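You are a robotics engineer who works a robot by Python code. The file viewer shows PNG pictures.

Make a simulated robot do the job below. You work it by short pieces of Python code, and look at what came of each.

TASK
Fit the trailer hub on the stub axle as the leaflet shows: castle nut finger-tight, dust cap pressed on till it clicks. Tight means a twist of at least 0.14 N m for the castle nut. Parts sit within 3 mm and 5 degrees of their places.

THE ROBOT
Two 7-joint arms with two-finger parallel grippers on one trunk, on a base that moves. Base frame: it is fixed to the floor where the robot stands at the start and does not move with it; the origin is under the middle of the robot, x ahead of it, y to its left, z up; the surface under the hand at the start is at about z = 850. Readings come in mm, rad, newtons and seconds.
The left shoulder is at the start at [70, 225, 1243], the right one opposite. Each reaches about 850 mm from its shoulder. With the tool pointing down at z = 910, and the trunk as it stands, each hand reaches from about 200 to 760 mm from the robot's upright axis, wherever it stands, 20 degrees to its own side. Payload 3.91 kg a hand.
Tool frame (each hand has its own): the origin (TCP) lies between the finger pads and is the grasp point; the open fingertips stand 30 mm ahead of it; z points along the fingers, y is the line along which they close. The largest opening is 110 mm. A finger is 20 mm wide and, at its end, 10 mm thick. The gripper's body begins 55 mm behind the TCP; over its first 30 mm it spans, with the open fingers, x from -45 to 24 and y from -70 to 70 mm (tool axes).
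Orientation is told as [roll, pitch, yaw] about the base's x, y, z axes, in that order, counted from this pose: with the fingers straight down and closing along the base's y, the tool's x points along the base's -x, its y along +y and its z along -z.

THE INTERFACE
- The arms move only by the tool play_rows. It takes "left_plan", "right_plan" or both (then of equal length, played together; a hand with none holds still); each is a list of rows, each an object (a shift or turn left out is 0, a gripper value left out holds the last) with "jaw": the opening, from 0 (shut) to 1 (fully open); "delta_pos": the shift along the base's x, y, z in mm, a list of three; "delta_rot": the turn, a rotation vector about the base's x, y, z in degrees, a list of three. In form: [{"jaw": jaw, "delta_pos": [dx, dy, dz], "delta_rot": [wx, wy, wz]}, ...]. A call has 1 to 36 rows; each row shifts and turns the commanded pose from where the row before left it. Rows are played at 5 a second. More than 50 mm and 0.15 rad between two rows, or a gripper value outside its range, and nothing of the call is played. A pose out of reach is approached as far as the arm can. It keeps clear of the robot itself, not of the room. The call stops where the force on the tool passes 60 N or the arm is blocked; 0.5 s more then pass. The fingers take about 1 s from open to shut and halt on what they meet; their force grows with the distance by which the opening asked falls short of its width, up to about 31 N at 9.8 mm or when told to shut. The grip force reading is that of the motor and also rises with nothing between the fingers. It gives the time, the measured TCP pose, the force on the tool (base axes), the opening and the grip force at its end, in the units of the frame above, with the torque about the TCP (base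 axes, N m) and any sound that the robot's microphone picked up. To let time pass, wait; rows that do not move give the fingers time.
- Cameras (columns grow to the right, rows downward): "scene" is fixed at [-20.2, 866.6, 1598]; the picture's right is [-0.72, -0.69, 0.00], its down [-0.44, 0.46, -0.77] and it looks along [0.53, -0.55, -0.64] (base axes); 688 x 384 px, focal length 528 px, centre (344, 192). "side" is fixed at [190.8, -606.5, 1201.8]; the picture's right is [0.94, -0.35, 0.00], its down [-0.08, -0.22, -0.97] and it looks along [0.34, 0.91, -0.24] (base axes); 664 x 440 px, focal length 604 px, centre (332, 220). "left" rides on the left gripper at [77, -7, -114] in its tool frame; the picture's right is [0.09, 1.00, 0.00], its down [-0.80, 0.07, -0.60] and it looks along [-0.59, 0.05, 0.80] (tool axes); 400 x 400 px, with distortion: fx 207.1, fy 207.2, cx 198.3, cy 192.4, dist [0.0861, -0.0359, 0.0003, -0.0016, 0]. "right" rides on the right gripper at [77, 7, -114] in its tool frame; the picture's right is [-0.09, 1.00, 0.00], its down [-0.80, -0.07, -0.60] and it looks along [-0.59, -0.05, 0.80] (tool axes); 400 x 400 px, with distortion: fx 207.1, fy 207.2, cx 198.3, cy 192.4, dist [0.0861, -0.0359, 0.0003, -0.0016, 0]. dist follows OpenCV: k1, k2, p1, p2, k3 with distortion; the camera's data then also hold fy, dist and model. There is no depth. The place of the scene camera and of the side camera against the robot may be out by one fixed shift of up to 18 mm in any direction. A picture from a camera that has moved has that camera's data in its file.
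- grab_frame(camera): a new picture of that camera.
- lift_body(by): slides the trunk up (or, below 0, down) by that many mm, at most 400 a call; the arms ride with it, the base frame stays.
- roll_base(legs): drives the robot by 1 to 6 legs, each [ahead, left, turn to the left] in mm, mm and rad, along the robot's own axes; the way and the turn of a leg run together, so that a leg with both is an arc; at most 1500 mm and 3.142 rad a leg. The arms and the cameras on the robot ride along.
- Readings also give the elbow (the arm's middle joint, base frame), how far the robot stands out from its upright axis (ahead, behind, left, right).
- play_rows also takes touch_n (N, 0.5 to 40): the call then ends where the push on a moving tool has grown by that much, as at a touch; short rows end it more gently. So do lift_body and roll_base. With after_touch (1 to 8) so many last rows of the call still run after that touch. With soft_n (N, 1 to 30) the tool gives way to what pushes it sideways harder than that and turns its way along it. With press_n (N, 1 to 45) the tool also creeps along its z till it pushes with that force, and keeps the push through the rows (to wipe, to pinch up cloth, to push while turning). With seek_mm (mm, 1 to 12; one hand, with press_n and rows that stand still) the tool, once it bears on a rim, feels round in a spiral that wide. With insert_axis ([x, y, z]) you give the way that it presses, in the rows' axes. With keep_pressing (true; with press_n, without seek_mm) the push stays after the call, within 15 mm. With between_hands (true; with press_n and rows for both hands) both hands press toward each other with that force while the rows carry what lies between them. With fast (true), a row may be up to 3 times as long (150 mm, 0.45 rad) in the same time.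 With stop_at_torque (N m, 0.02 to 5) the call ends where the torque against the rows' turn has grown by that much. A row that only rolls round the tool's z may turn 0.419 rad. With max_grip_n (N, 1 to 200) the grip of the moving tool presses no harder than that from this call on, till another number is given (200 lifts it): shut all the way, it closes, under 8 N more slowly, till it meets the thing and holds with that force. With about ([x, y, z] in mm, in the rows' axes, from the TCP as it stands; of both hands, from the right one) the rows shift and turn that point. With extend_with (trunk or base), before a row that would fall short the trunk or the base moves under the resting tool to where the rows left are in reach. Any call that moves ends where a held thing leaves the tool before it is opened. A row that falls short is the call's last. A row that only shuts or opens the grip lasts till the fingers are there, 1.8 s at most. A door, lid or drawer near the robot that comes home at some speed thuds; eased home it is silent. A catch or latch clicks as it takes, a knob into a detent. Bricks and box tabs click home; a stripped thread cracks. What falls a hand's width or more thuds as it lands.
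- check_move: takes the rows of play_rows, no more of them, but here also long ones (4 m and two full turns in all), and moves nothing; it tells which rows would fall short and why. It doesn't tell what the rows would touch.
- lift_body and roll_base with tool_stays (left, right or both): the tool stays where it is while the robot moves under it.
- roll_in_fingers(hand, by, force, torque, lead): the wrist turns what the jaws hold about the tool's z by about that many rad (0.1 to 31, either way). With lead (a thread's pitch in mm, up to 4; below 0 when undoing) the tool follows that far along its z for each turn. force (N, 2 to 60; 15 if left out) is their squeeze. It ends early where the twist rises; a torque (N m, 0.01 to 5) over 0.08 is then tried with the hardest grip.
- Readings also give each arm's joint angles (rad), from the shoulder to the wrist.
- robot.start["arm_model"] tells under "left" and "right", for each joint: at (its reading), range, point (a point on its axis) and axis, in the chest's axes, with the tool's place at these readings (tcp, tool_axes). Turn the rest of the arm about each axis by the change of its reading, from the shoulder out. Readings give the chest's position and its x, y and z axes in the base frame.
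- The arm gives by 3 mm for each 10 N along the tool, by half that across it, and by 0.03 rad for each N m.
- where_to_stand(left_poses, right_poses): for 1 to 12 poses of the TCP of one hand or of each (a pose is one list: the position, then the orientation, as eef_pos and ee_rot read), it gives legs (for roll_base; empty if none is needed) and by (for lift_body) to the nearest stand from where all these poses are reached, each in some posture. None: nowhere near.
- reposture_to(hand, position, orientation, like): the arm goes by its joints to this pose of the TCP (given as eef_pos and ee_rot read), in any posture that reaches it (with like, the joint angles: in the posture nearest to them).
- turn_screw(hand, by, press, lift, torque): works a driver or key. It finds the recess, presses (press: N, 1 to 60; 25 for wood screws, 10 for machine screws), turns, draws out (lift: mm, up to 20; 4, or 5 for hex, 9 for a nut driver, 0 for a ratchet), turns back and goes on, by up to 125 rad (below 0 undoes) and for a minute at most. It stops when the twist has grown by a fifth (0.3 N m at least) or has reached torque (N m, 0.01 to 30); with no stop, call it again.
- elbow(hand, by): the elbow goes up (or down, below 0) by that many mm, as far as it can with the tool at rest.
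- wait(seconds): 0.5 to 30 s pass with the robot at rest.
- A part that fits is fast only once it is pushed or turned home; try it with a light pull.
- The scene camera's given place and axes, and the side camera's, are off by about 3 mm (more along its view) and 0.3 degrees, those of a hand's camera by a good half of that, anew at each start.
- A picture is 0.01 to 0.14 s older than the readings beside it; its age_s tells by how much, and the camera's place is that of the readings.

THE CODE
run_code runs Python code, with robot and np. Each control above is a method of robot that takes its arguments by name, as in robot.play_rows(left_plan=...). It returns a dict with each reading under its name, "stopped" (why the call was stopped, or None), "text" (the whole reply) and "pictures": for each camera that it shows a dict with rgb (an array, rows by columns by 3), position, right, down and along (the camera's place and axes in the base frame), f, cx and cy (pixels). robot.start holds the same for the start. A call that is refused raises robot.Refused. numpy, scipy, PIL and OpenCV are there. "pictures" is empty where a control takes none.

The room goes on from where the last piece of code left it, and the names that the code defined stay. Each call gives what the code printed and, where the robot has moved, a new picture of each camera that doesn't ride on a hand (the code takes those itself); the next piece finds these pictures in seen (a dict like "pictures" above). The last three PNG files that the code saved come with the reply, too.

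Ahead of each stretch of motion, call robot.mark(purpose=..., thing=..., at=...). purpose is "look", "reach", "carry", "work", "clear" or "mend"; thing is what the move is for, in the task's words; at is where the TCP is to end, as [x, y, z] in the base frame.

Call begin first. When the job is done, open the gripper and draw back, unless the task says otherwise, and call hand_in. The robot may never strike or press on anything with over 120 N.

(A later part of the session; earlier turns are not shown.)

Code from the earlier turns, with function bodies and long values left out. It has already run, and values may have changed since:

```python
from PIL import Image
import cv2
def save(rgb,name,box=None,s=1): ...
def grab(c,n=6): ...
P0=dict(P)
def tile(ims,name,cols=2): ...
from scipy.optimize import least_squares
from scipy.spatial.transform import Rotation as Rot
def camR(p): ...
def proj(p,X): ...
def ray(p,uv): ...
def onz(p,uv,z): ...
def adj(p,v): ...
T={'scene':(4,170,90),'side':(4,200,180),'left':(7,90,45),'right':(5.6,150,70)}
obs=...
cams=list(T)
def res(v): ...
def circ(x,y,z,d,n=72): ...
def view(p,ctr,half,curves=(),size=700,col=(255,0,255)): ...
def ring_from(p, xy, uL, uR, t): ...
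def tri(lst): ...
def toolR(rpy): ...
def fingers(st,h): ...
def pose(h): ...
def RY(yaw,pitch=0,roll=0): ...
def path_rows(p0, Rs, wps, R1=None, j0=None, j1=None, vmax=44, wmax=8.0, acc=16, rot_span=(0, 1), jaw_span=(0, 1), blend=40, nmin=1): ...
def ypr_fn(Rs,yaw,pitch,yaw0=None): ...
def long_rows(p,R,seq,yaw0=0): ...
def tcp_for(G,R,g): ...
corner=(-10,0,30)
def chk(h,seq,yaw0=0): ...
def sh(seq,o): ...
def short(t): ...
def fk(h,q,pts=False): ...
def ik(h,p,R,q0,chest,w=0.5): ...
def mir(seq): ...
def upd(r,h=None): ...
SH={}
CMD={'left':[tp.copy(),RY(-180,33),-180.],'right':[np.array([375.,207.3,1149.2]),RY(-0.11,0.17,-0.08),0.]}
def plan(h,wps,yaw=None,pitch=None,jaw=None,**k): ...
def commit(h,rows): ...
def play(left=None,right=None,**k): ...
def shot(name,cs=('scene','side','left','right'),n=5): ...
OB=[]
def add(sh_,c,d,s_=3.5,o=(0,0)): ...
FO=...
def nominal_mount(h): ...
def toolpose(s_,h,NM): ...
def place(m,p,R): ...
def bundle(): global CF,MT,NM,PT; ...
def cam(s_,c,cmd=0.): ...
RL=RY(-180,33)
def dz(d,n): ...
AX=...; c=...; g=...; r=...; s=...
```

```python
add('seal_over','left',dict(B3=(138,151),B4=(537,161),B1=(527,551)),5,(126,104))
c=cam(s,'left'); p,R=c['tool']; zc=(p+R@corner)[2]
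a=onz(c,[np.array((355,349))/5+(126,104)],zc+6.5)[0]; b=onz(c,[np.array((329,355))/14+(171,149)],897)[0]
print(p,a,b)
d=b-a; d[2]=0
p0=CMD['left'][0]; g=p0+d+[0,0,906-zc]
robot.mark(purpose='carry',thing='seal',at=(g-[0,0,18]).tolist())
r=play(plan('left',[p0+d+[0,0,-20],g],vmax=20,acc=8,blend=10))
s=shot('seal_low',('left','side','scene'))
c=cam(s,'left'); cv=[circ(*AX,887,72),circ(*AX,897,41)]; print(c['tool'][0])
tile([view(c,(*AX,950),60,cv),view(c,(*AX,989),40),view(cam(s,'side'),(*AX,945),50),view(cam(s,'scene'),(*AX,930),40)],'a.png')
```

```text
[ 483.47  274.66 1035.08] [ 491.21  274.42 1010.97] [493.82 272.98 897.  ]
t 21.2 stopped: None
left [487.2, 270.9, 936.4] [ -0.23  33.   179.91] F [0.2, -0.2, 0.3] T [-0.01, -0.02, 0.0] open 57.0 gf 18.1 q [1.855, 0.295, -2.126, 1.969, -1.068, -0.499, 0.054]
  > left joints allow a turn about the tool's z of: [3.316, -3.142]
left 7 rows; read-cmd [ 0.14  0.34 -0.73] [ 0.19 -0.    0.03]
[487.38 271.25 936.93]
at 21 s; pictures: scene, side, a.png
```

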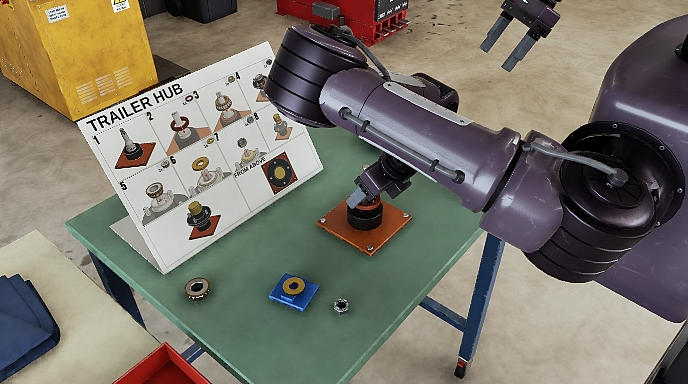

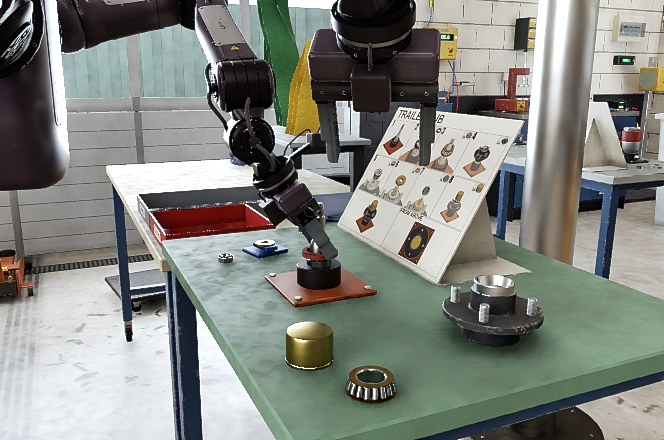

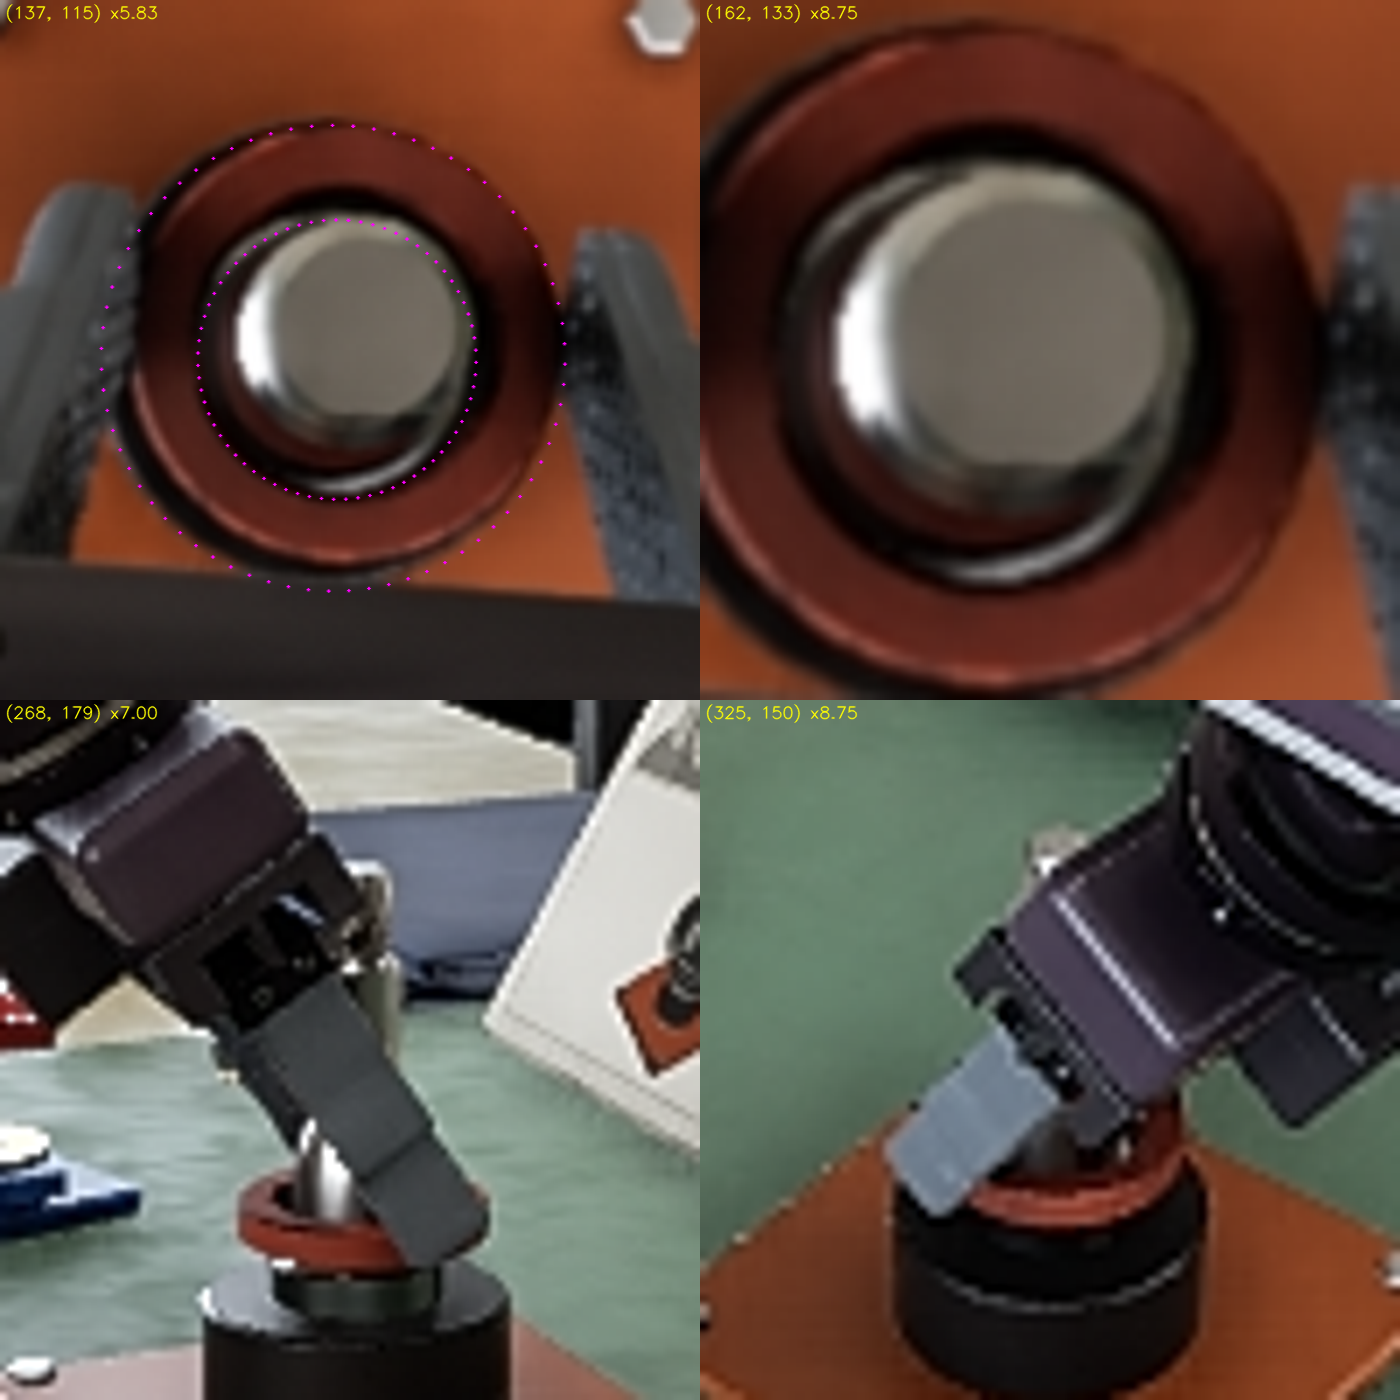

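```python
p,R=c['tool']; zc=(p+R@corner)[2]
a=onz(c,[(197,173.8)],zc+6.5)[0]; b=onz(c,[np.array((333,328))/8.75+(162,133)],990)[0]
fl=onz(c,np.array([(275,465),(385,468)])/8.75+(162,133),990); print(a,b,fl,np.degrees(np.arctan2(*(fl[0]-fl[1])[1::-1])))
add('seal_low','left',dict(top=(333,328)),8.75,(162,133))
d=b-a; d[2]=0; print(d)
p0=CMD['left'][0].copy()
robot.mark(purpose='work',thing='seal',at=(p0+d-[0,0,18]).tolist())
rows=[{'delta_pos':[d[0],d[1],-2]}]+dz(-2,11)
r=play(rows,touch_n=6)
print('corner',np.array(r['left_eef_pos'])+RL@corner)
s=shot('seal_seat',('left','side','scene'))
c=cam(s,'left'); print(c['tool'][0])
tile([view(c,(*AX,950),60),view(c,(*AX,989),40),view(cam(s,'side'),(*AX,900),35),view(cam(s,'scene'),(*AX,900),30)],'a.png')
```

```text
[495.11 271.01 912.82] [494.16 273.05 990.  ] [[487.53 275.3  990.  ]
 [487.77 270.08 990.  ]] 92.73657161249118
[-0.95  2.04  0.  ]
t 23.1 stopped: stopped in row 7 (left hand): the force on the tool changed by as much as was asked; the commanded pose now lies on the row's line, as far along as the tool got
left [486.8, 271.4, 925.6] [ -0.11  32.89 179.85] F [0.0, 0.6, -0.2] T [0.05, 0.06, 0.03] open 57.0 gf 19.0 q [1.834, 0.295, -2.14, 1.957, -1.051, -0.518, 0.04]
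  > left joints allow a turn about the tool's z of: [3.316, -3.142]
  > stopped in row 7 (left hand): the force on the tool changed by as much as was asked; the commanded pose now lies on the row's line, as far along as the tool got
left 12 rows; read-cmd [ 0.69 -1.2  12.47] [ 0.1   0.11 -0.09]
corner [494.75 271.4  894.99]
[486.4  272.65 925.84]
at 23 s; pictures: scene, side, a.png
```

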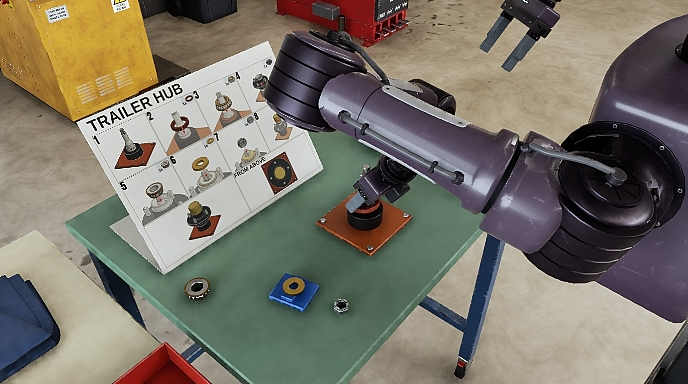

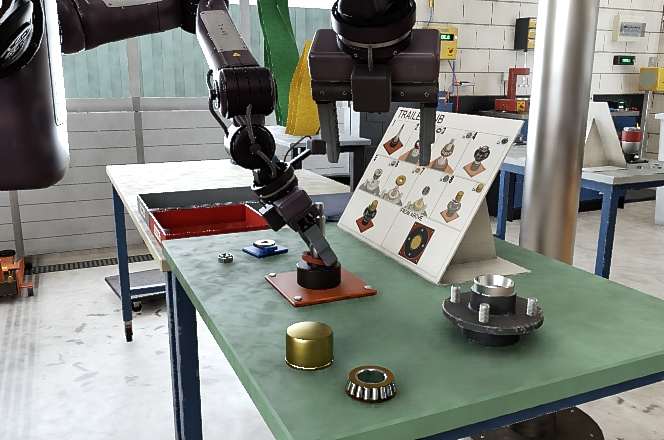

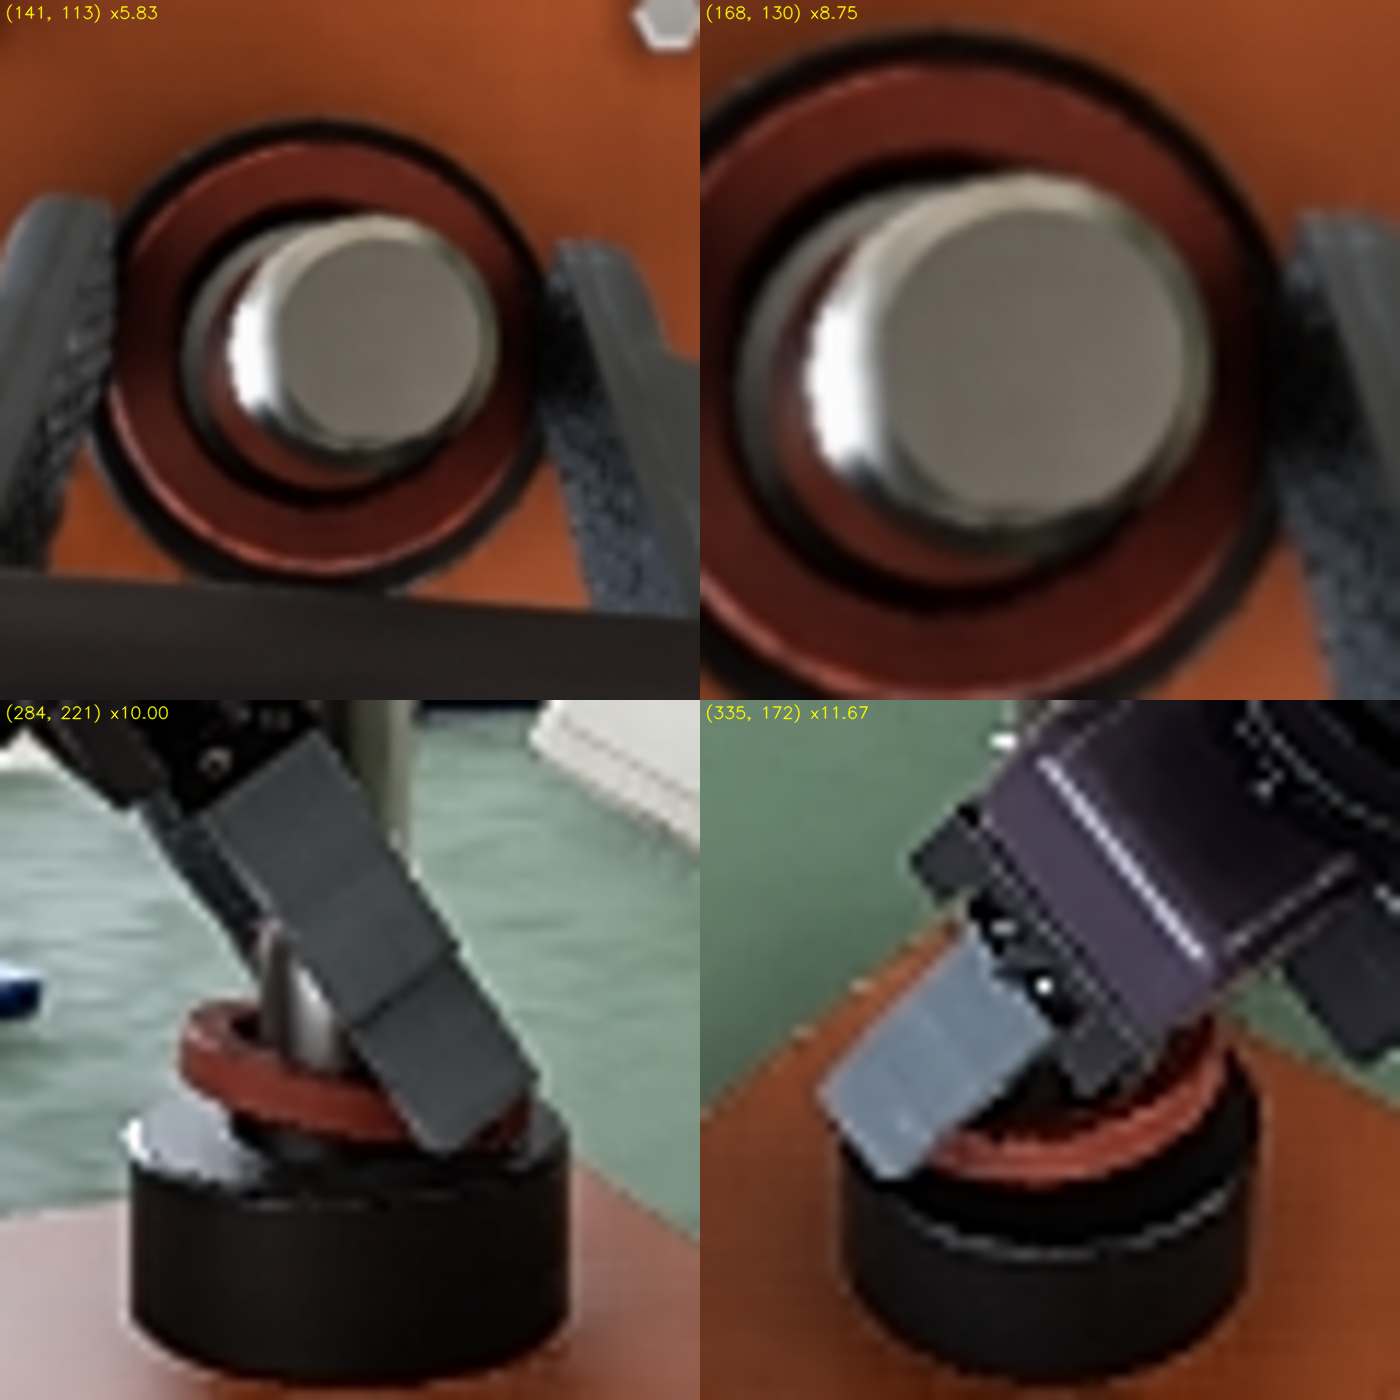

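```python
from scipy.ndimage import map_coordinates, gaussian_filter1d
def samp(p,X):
    uv=proj(p,X)-0.5
    return np.stack([map_coordinates(p['rgb'][:,:,k],[uv[:,1],uv[:,0]],order=3,mode='nearest') for k in range(3)],1)
def fitcirc(p,xy,z,d,w=2.5,arcs=((0,360),),feat=None,sign=0,fixr=False,it=2):
    x,y=xy;r=d/2
    for _ in range(it):
        A=np.radians(np.concatenate([np.arange(a,b,4) for a,b in arcs])); t=np.linspace(-w,w,51)
        X=np.stack([x+np.outer(np.cos(A),r+t),y+np.outer(np.sin(A),r+t),np.full((len(A),51),z)],2)
        V=samp(p,X.reshape(-1,3)).reshape(len(A),51,3)
        if feat is None: G=np.linalg.norm(gaussian_filter1d(V,2,axis=1,order=1),axis=2)
        else:
            G=gaussian_filter1d(V@np.array(feat,float),2,axis=1,order=1); G=np.abs(G) if sign==0 else G*sign
        E=X[np.arange(len(A)),G.argmax(1)]
        f=least_squares(lambda v:np.hypot(E[:,0]-v[0],E[:,1]-v[1])-(d/2 if fixr else v[2]),[x,y,r],loss='cauchy',f_scale=.25); x,y,r=f.x
    return np.array([x,y,2*r,np.median(np.abs(f.fun))]),E
def ortho(p,xy,z,half,size=700,curves=()):
    t=(np.arange(size)+.5)/size*2*half-half; U,V=np.meshgrid(t,t)
    im=np.clip(samp(p,np.stack([xy[0]-V.ravel(),xy[1]-U.ravel(),np.full(U.size,z)],1)),0,255).reshape(size,size,3).astype(np.uint8).copy()
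    for cv_ in curves:
        for k in cv_: cv2.circle(im,(int((half+xy[1]-k[1])/2/half*size),int((half+xy[0]-k[0])/2/half*size)),1,(255,0,255),-1)
    cv2.putText(im,f'ctr {np.round(xy,1)} z{z:.0f} {size/2/half:.2f}px/mm up=+x left=+y',(5,18),0,0.5,(255,255,0),1,cv2.LINE_AA)
    return Image.fromarray(im)
ims=[]
for nm in ('seal_low','seal_seat'):
    c=cam(SH[nm],'left'); p,R=c['tool']; zc=(p+R@corner)[2]
    f1,E1=fitcirc(c,(494,273),887.5,72,arcs=((-50,50),(115,155),(205,245)) if nm=='seal_seat' else ((10,50),(115,160),(200,220)),feat=(1,0,0),sign=1)
    f2,E2=fitcirc(c,onz(c,[(197,173.8)],zc+6.5)[0][:2],zc+6.5,58,arcs=((-70,70),(105,255)) if nm=='seal_seat' else ((10,70),(105,220)),feat=(1,0,0),sign=-1)
    f3,E3=fitcirc(c,(494.1,273),990,11.8,w=.7,arcs=((-60,40),(110,150),(210,250)))
    print(nm,p,'collar',f1,'seal',f2,'top',f3)
    ims+=[ortho(c,(494,273),887.5,42,curves=[E1]),ortho(c,(494,273),zc+6.5,42,curves=[E2])]
tile(ims,'a.png')
```

```text
seal_low [487.38 271.25 936.93] collar [493.9  272.39  71.43   0.17] seal [494.62 271.38  58.15   0.08] top [493.76 273.23  12.86   0.07]
seal_seat [486.4  272.65 925.84] collar [492.84 272.44  70.12   0.11] seal [493.27 272.74  57.61   0.12] top [493.5  273.02  13.34   0.04]
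at 23 s; pictures: a.png
```

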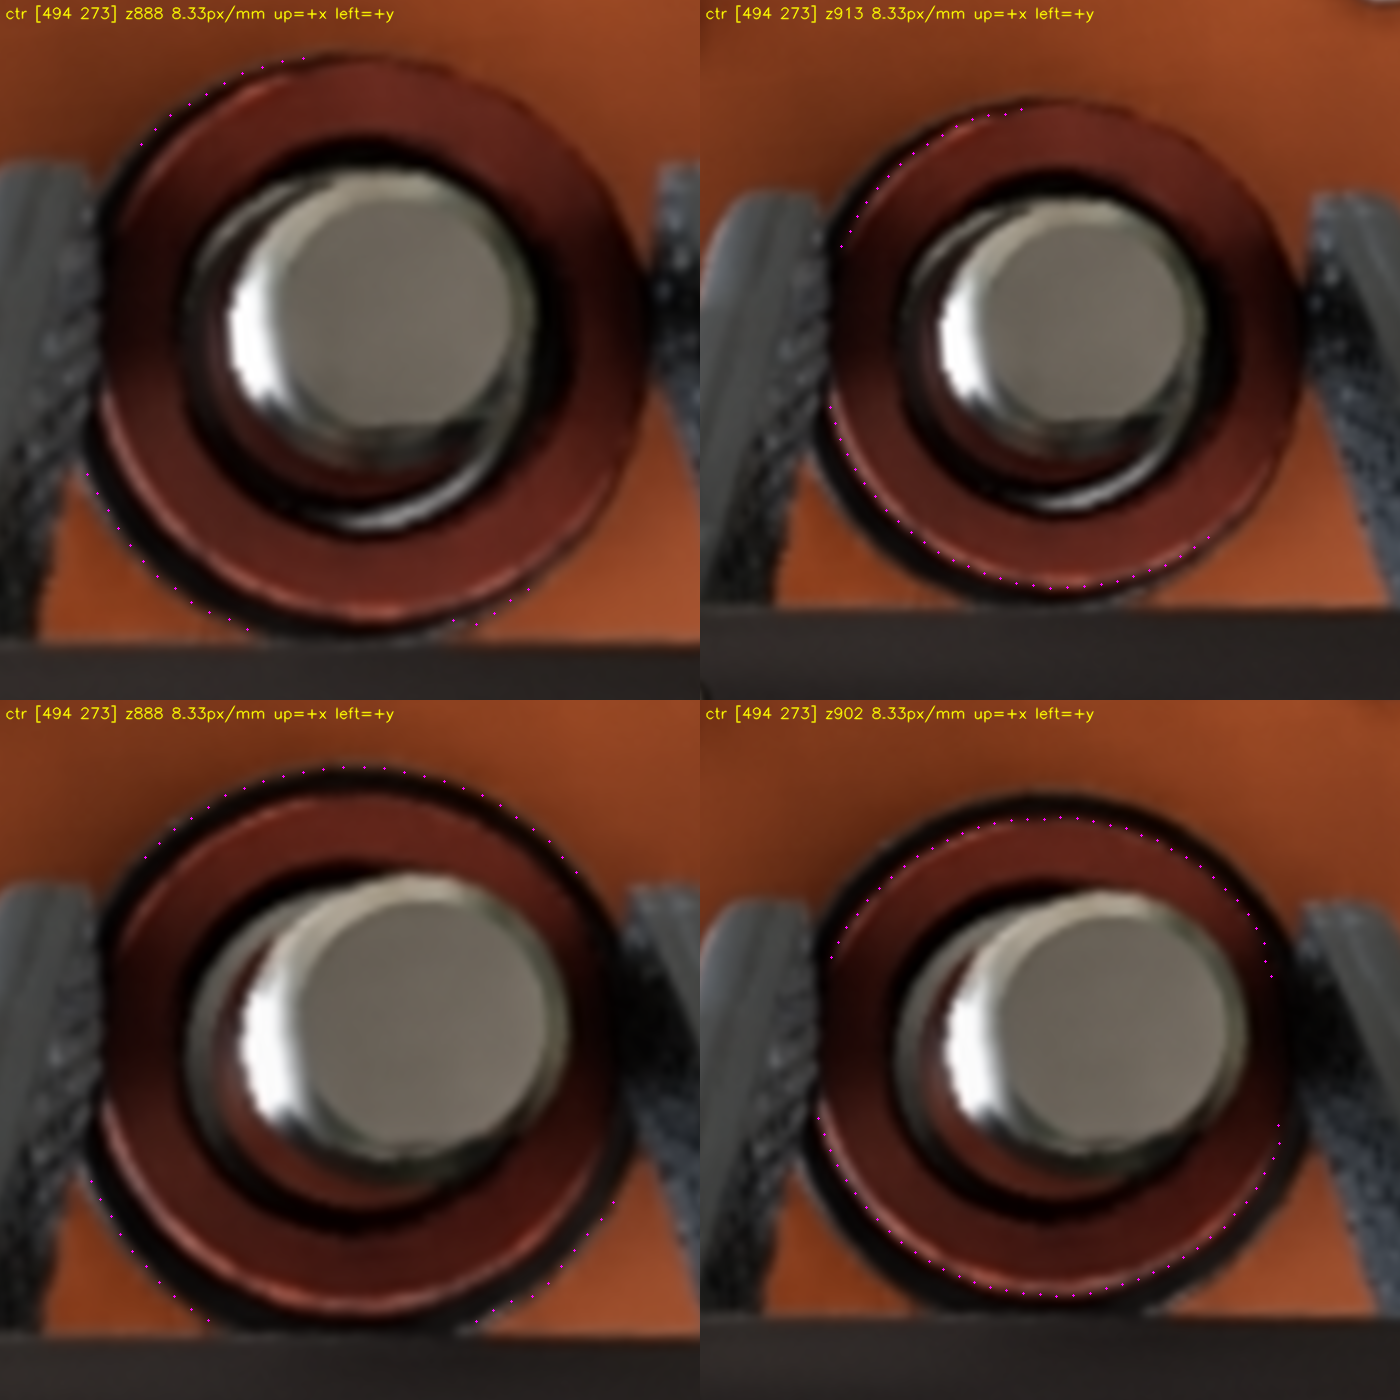

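```python
CMD['left'][0][2]=925.8
robot.mark(purpose='work',thing='seal',at=(CMD['left'][0]+[-0.9,-0.2,-7]).tolist())
r=play([{'delta_pos':[-0.9,-0.2,0]}]+dz(-1,11),touch_n=10)
print('corner',np.array(r['left_eef_pos'])+RL@corner)
s=shot('seal_seat2',('left','side','scene'))
c=cam(s,'left'); print(c['tool'][0]); CMD['left'][0][2]=c['tool'][0][2]
tile([view(c,(*AX,950),60),view(c,(*AX,989),40),view(cam(s,'side'),(*AX,900),35),view(cam(s,'scene'),(*AX,900),30)],'a.png')
```

```text
t 26.1 stopped: stopped in row 12 (left hand): the force on the tool changed by as much as was asked; the commanded pose now lies on the row's line, as far along as the tool got
left [485.9, 272.5, 921.8] [ -0.06  33.   179.85] F [-0.7, 0.1, 2.8] T [0.01, 0.0, -0.02] open 57.0 gf 18.8 q [1.82, 0.291, -2.145, 1.951, -1.044, -0.532, 0.038]
  > left joints allow a turn about the tool's z of: [3.316, -3.142]
  > stopped in row 12 (left hand): the force on the tool changed by as much as was asked; the commanded pose now lies on the row's line, as far along as the tool got
left 12 rows; read-cmd [0.69 0.1  7.  ] [ 0.05 -0.   -0.12]
corner [493.85 272.5  891.19]
[485.55 273.05 921.74]
at 26 s; pictures: scene, side, a.png
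```

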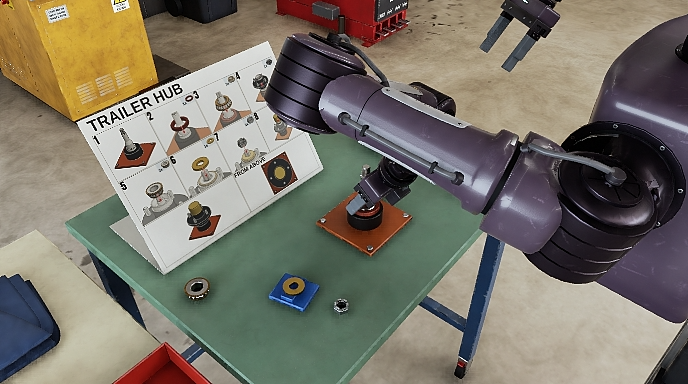

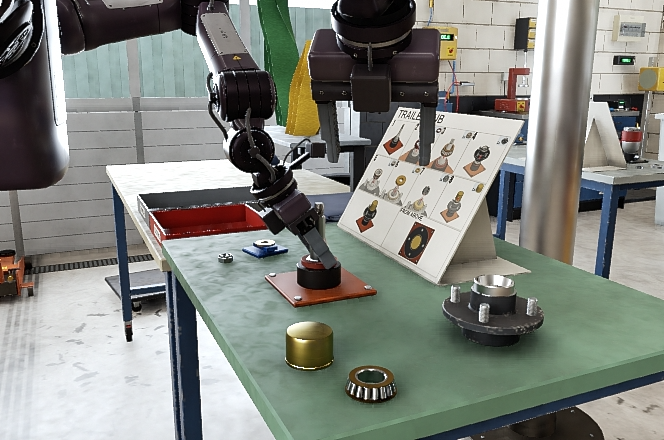

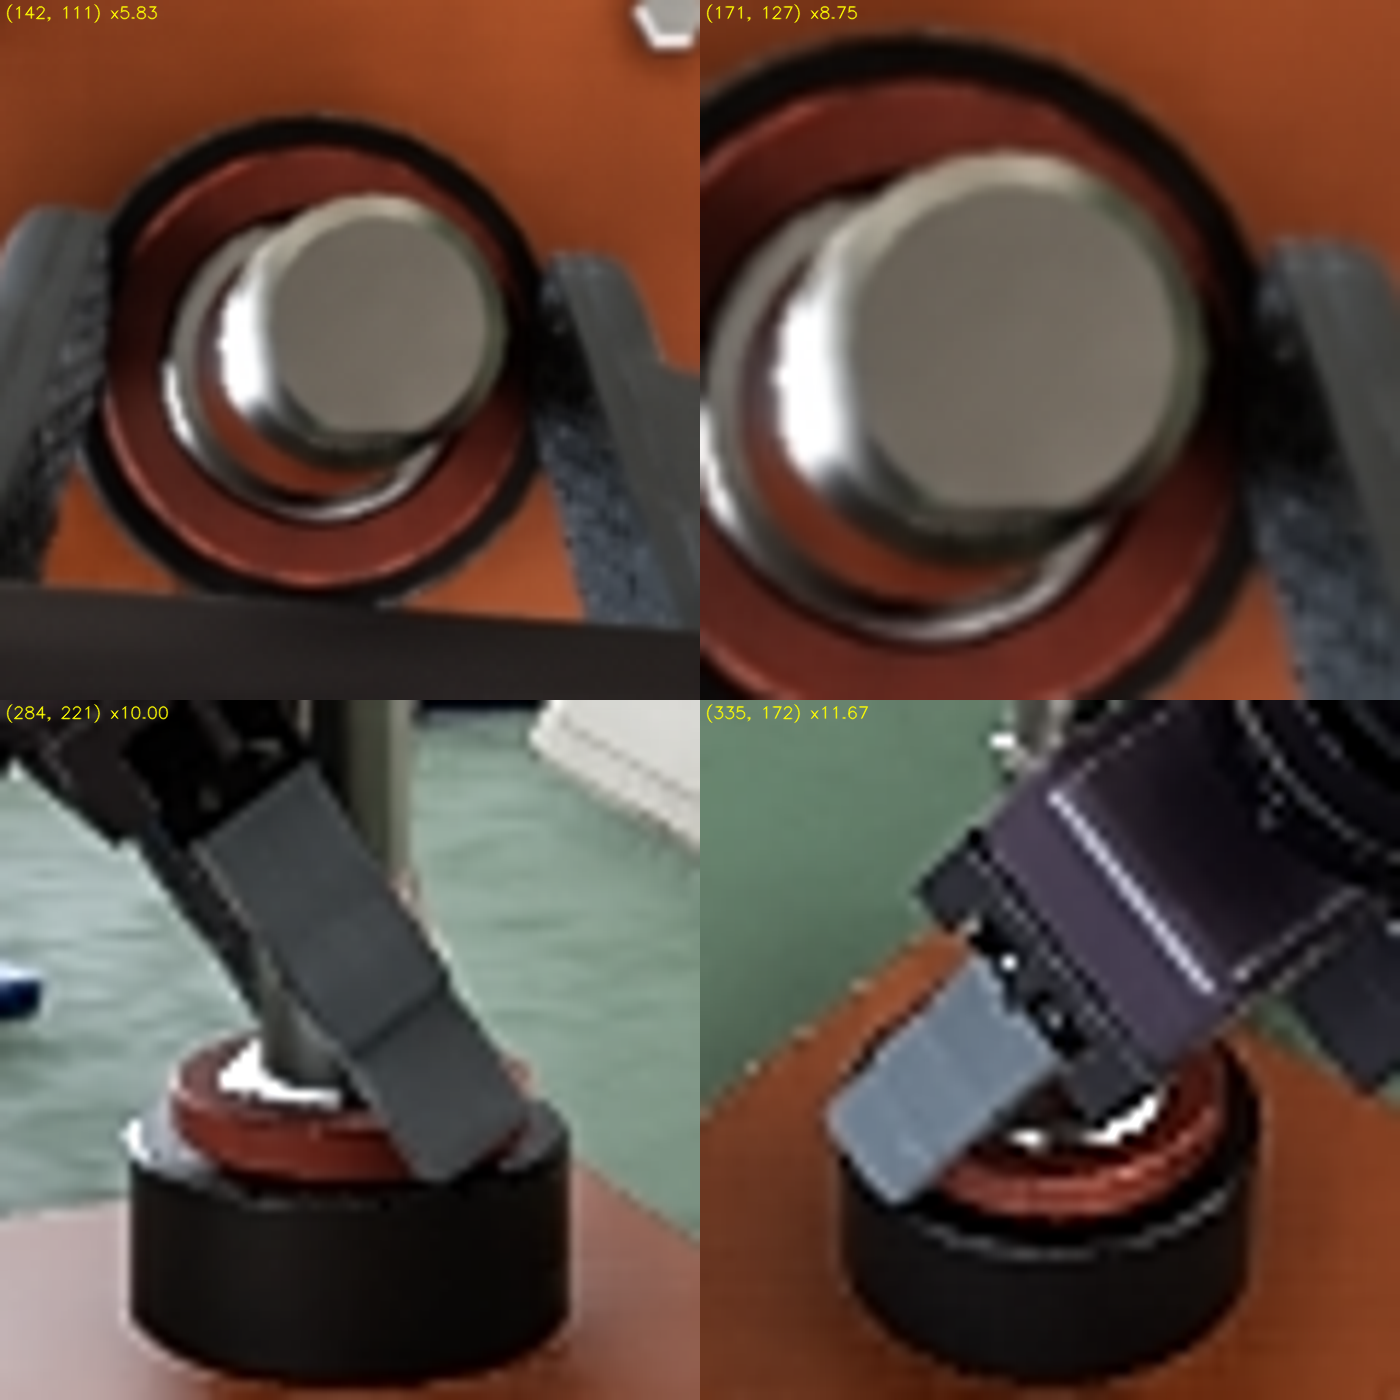

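```python
f1,E1=fitcirc(c,(493,272.5),890,70,arcs=((-50,50),(115,155),(205,245)),feat=(1,0,0),sign=1); print('collar',f1,onz(c,[(197,173.8)],898))
SEAL_TCP=CMD['left'][0].copy(); print(SEAL_TCP)
p=CMD['left'][0]
tl=np.array([584,609.8,935.])
robot.mark(purpose='clear',thing='seal',at=(p+[-40,0,125]).tolist())
r=play([{'jaw':76/110,'delta_pos':[0,0,0.5]}])
p=CMD['left'][0]
L=plan('left',[p+[-40,0,135],tl+[-15,-30,90],tl],-125,0,blend=[35,60],rot_span=(.25,.9),vmax=42,acc=14)
RR_=RY(-120,33); tr=tcp_for((438.3,-58.8,893),RR_,corner)
Rr=plan('right',[tr],-120,33,nmin=len(L))
c_=robot.check_move(left_plan=L,right_plan=Rr)['text'];print(c_)
if 'short' not in c_ and r['left_opening']>66:
    robot.mark(purpose='reach',thing='inner bearing',at=tr.tolist())
    r=play(L,Rr)
    s=shot('ib_pre')
    tile([view(cam(s,'right'),PT['ib'],70),view(cam(s,'left'),PT['ob'],70),view(cam(s,'side'),(*AX,930),50),view(cam(s,'side'),PT['ib']+[0,0,15],70)],'a.png')
```

```text
collar [493.01 273.09  69.3    0.12] [[493.28 272.75 898.  ]]
[485.21 272.4  921.74]
t 26.8 stopped: None
left [485.7, 271.6, 922.1] [ -0.17  32.83 179.91] F [0.4, -0.7, -0.1] T [0.03, 0.01, -0.03] open 75.8 gf 0.1 q [1.82, 0.29, -2.145, 1.953, -1.045, -0.532, 0.042]
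  > left joints allow a turn about the tool's z of: [3.316, -3.142]
left 1 rows; read-cmd [ 0.49 -0.8  -0.14] [0.14 0.17 0.  ]
every row is in reach
t 31.0 stopped: None
left [585.6, 609.2, 934.8] [  -0.11   -0.06 -124.73] F [0.0, 0.0, 0.2] T [0.0, -0.01, -0.01] open 75.8 gf 0.0 q [1.806, 0.721, -2.225, 1.096, -1.197, 0.379, -0.216]
right [434.7, -67.2, 923.6] [  -0.23   32.95 -120.15] F [0.0, 1.3, 0.6] T [-0.01, 0.04, 0.01] open 79.9 gf 0.1 q [1.813, 1.496, -2.149, 2.019, -0.766, 0.178, -2.108]
  > left joints allow a turn about the tool's z of: [2.967, -3.316]
  > right joints allow a turn about the tool's z of: [5.061, -0.873]
left 16 rows; read-cmd [ 1.6 -0.6 -0.2] [0.02 0.13 0.27]
right 16 rows; read-cmd [ 0.38 -1.51 -0.01] [ 0.05  0.19 -0.02]
at 31 s; pictures: scene, side, a.png
```

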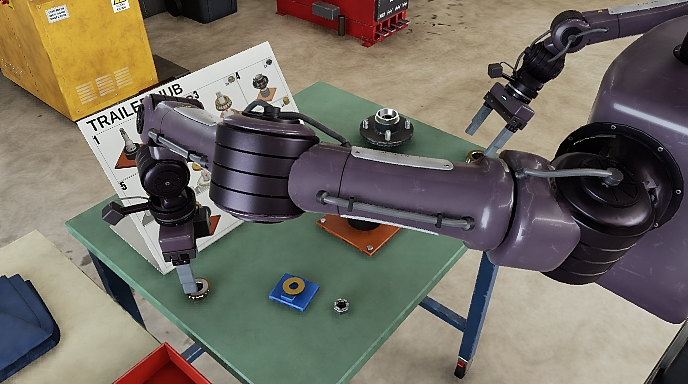

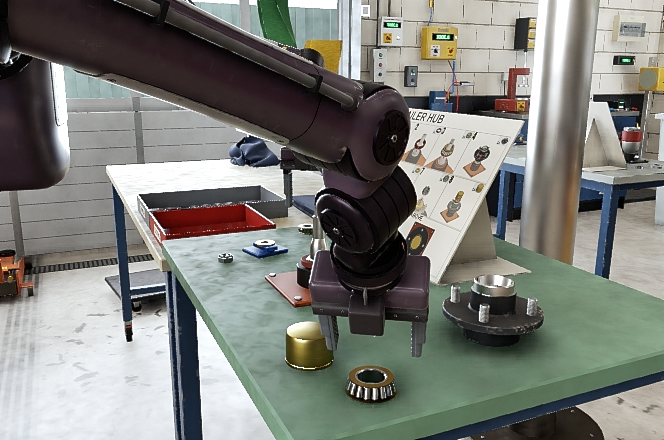

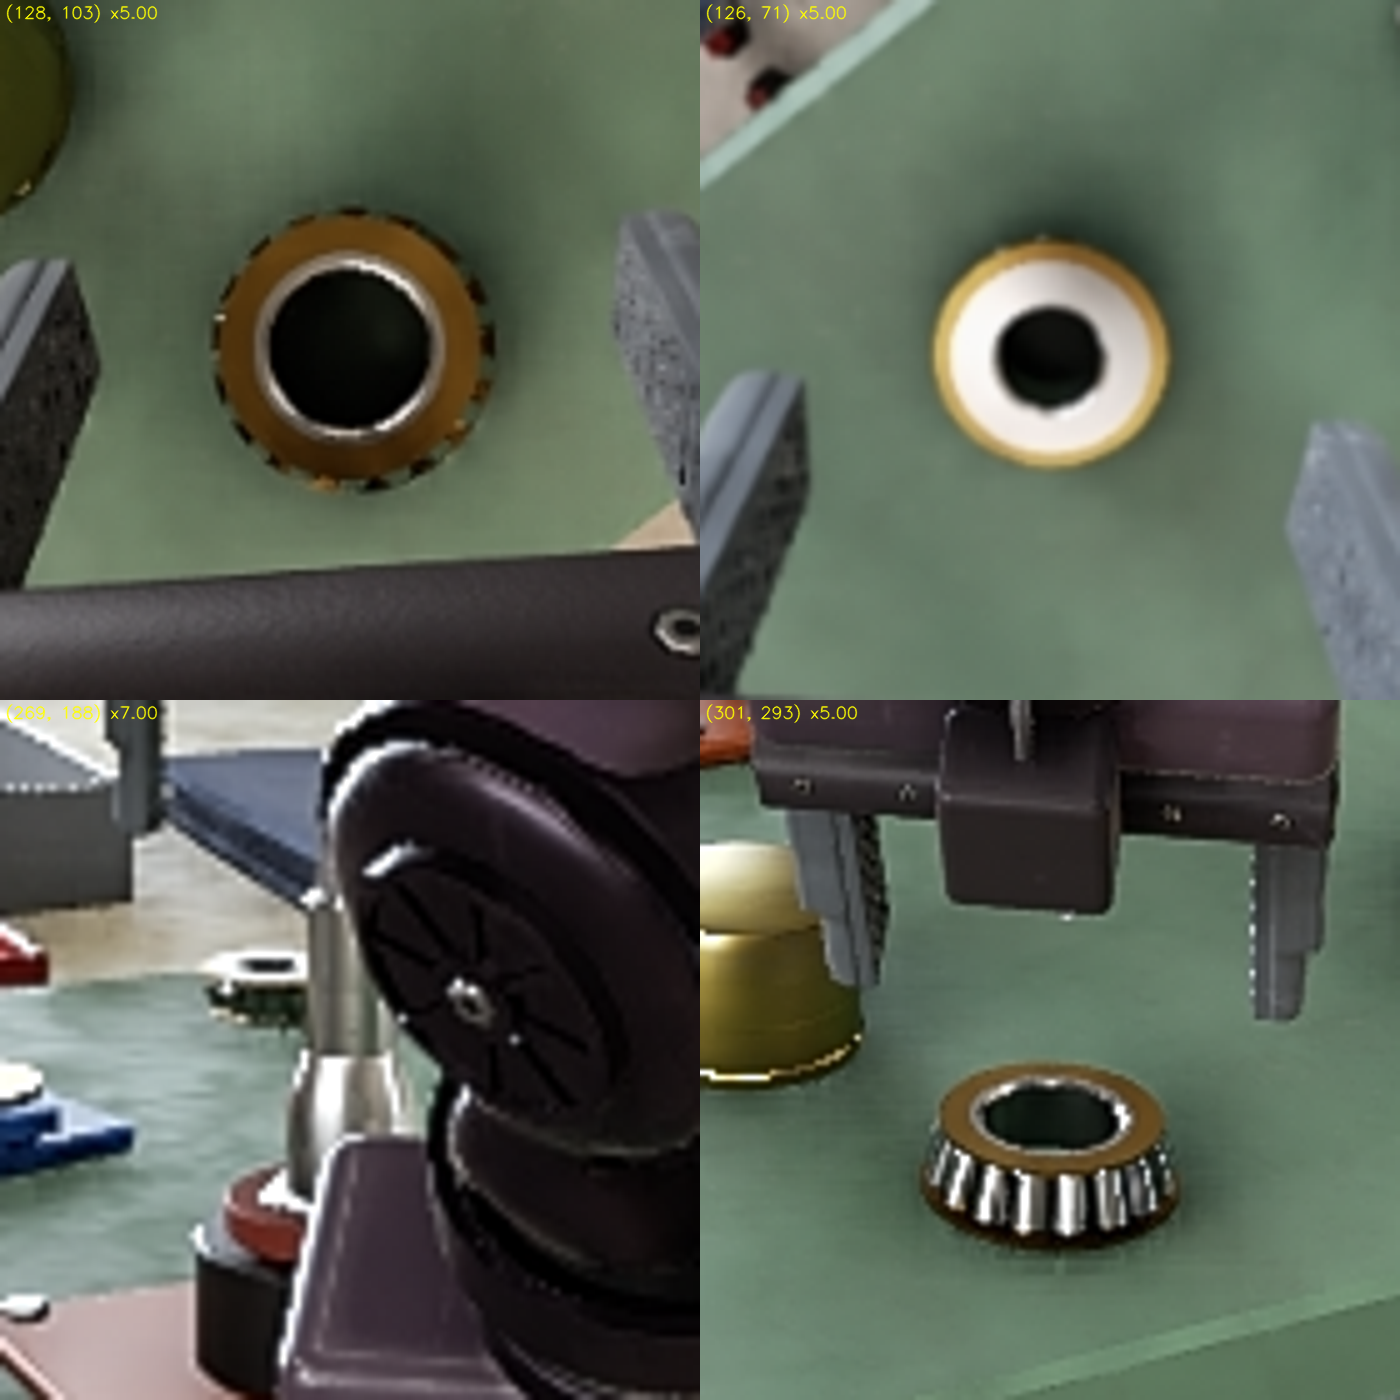

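```python
add('ib_pre','right',dict(ib=(350,347)),5,(128,103)); add('ib_pre','left',dict(ob=(351,357)),5,(126,71))
add('seal_seat2','left',dict(top=(312,346)),8.75,(171,127)); add('seal_seat','left',dict(top=(332,354)),8.75,(168,130))
ZP={'seal':(858,.4),'corner':(850,.7)}
def bundle():
    global NM,MT,CF,PT
    NM={h:nominal_mount(h) for h in ('left','right')}
    names=sorted({o[2] for o in OB}); hs=sorted({(o[0],o[1]) for o in OB if o[1] in NM}); TP={k:toolpose(SH[k[0]],k[1],NM) for k in hs}
    o1=26; o2=o1+6*len(hs); G={}
    for sh_,c,n,uv in OB: G.setdefault((sh_,c),[]).append((names.index(n),*uv))
    G={k:np.array(v) for k,v in G.items()}
    def res(v):
        B={c:adj(P0[c] if i<2 else NM[c],v[6*i:6*i+6]) for i,c in enumerate(cams)}; out=[]; CC={}; XX=v[o2:].reshape(-1,3)
        for i,k in enumerate(hs):
            w=v[o1+6*i:o1+6*i+6]; CC[k]=place(B[k[1]],TP[k][0]+w[:3],Rot.from_rotvec(np.radians(w[3:])).as_matrix()@TP[k][1]); out+=[w[:3]/.5,w[3:]/.06]
        for k,g in G.items(): out.append(((proj(CC.get(k,B[k[1]]),XX[g[:,0].astype(int)])-g[:,1:])/.35).ravel())
        for h,o,L in FO:
            X=[(sx*(10+v[24]),sy*(o/2+v[25]),30) for sy in (-1,1) for sx in (1,-1)]
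            out.append(((proj(B[h],X)-np.array(L)/3.5)/.7).ravel())
        for i in range(4): out+=[v[6*i:6*i+3]/(12 if i<2 else 1.8),v[6*i+3:6*i+6]/(.3 if i<2 else .25)]
        for n,(z,sg) in ZP.items(): out.append([(XX[names.index(n),2]-z)/sg])
        out.append((XX[names.index('top'),:2]-XX[:4,:2].mean(0))/.2)
        out.append(v[24:26]/.7); return np.concatenate(out)
    s=least_squares(res,np.r_[np.zeros(o2),np.concatenate([PT.get(n,[450,200,870]) for n in names])]); v=s.x
    CF={c:v[6*i:6*i+6] for i,c in enumerate(cams)}; MT={h:adj(NM[h],CF[h]) for h in NM}; PT={n:v[o2+3*j:o2+3*j+3] for j,n in enumerate(names)}
    print(CF,v[24:26],s.cost,len(s.fun)-len(v)); print({h:MT[h]['position'] for h in MT})
    for n in names: print(n,PT[n])
bundle()
c=cam(s,'right'); print(c['tool'][0],CMD['right'][0],fitcirc(c,PT['ib'][:2],PT['ib'][2],31,feat=(1,1,1),sign=1)[0])
c=cam(s,'left'); print(c['tool'][0],fitcirc(c,PT['ob'][:2],PT['ob'][2],45,feat=(1,-1,0),sign=-1)[0],fitcirc(c,PT['ob'][:2],PT['ob'][2],21,feat=(1,1,1),sign=1)[0])
```

```text
{'scene': array([ -2.23,  -2.67, -18.38,   0.15,  -0.34,   0.01]), 'side': array([ -4.54,  -1.14, -15.27,   0.2 ,  -0.34,  -0.02]), 'left': array([ 1.09, -0.02, -2.09, -0.07,  0.03, -0.25]), 'right': array([ 0.69,  1.21,  0.63,  0.06, -0.1 ,  0.08])} [-0.3   1.03] 77.08227135107713 170
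{'left': array([  78.26,   -6.67, -115.94]), 'right': array([  76.77,    7.72, -113.02])}
B1 [437.84 209.52 861.35]
B2 [430.06 327.72 861.15]
B3 [548.3  335.33 860.76]
B4 [555.64 216.85 861.35]
C1 [429.03 198.6  855.01]
C2 [419.11 336.93 855.85]
C3 [556.9  347.03 856.74]
cap [397.3   33.87 887.57]
corner [ 331.76 -126.5   849.72]
hub [648.46  21.45 925.1 ]
ib [438.33 -58.52 866.17]
nut [375.96 461.01 860.49]
ob [583.78 609.32 863.96]
seal [603.2  459.13 857.76]
top [493.1  272.28 989.17]
washer [459.   493.92 869.3 ]
[435.39 -67.48 923.84] [434.32 -65.69 923.61] [438.02 -58.58  30.06   0.1 ]
[585.16 608.95 934.71] [583.24 608.11  44.81   0.1 ] [583.46 608.81  20.56   0.1 ]
at 31 s; pictures: none, as the robot has not moved
```

```python
CMD['right'][0]=CMD['right'][0]+[0.6,-1.5,0.4]
g=tcp_for((437.8,-58.9,852.5),RR_,corner)
robot.mark(purpose='reach',thing='inner bearing',at=(g-[0,0,1.5]).tolist())
r=play(plan('right',[g],vmax=14,acc=7)+dz(-0.6,2))
print('corner',np.array(r['right_eef_pos'])+RR_@corner)
s=shot('ib_at',('right','side'))
c=cam(s,'right'); print(c['tool'][0]+RR_@corner,fitcirc(c,PT['ib'][:2],PT['ib'][2],31,feat=(1,1,1),sign=1)[0])
tile([view(c,PT['ib'],70),view(cam(s,'side'),PT['ib'],60)],'a.png')
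```

```text
t 32.7 stopped: None
left [583.9, 612.8, 892.9] [  -0.11   -0.06 -124.73] F [1.0, -0.5, -0.2] T [0.02, 0.0, -0.01] open 75.8 gf 0.1 q [1.691, 0.721, -2.171, 1.045, -1.152, 0.33, -0.237]
  > left joints allow a turn about the tool's z of: [2.967, -3.491]
left 7 rows; read-cmd [1.  1.6 0. ] [0.02 0.13 0.27]
corner [438.58 -60.31 893.09]
[439.27 -60.59 893.33] [437.99 -58.58  30.08   0.09]
at 33 s; pictures: scene, side, a.png
```

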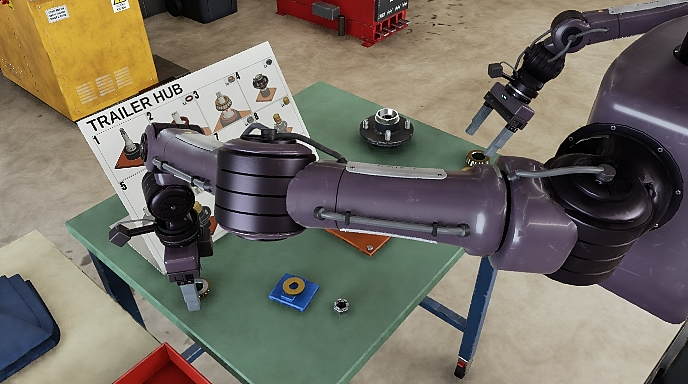

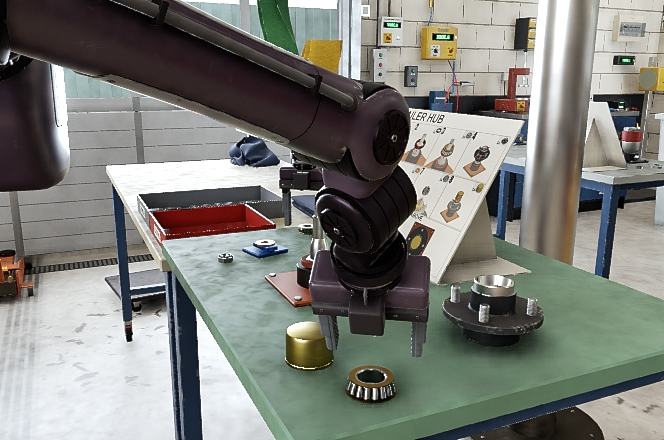

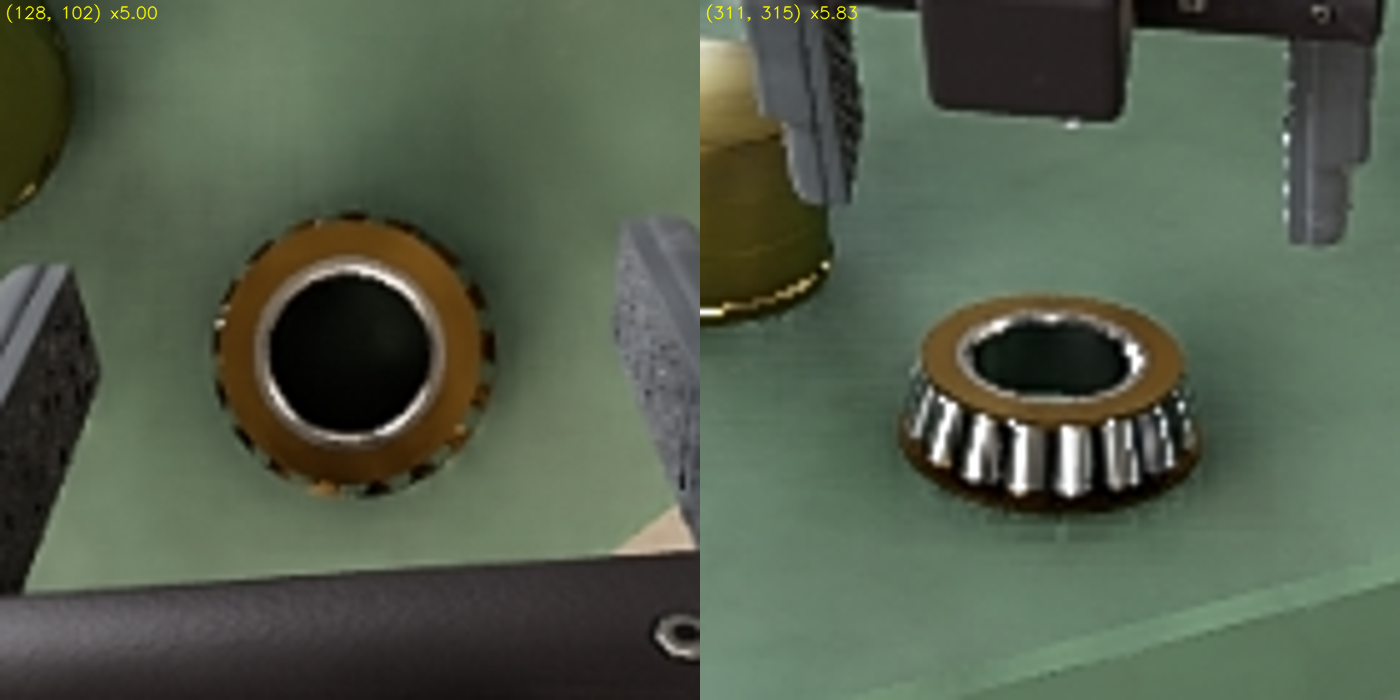

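```python
_play=play
def play(*,left=None,right=None,**k): return _play(left,right,**k)
robot.mark(purpose='reach',thing='inner bearing',at=(g-[0,0,1.5]).tolist())
r=play(right=plan('right',[g],vmax=14,acc=7)+dz(-0.6,2))
print('corner',np.array(r['right_eef_pos'])+RR_@corner)
s=shot('ib_at',('right','side','left'))
c=cam(s,'right'); print(c['tool'][0]+RR_@corner,fitcirc(c,PT['ib'][:2],PT['ib'][2],31,feat=(1,1,1),sign=1)[0])
cl=cam(s,'left'); print(cl['tool'][0],fitcirc(cl,PT['ob'][:2],PT['ob'][2],45,feat=(1,-1,0),sign=-1)[0])
tile([view(c,PT['ib'],70),view(cam(s,'side'),PT['ib'],60),view(cl,PT['ob'],70),view(cam(s,'side'),(*AX,930),50)],'a.png')
```

```text
t 34.4 stopped: None
right [434.8, -64.7, 883.0] [  -0.23   32.95 -120.15] F [0.3, 0.0, 0.2] T [-0.03, -0.05, 0.01] open 79.9 gf 0.1 q [1.707, 1.433, -2.192, 1.962, -0.623, 0.154, -2.136]
  > right joints allow a turn about the tool's z of: [5.061, -0.873]
right 7 rows; read-cmd [0.98 1.09 1.09] [ 0.05  0.19 -0.02]
corner [438.78 -57.81 852.39]
[439.15 -58.16 852.88] [438.16 -58.31  30.44   0.09]
[583.49 612.47 892.72] [583.83 608.58  44.66   0.09]
at 34 s; pictures: scene, side, a.png
```

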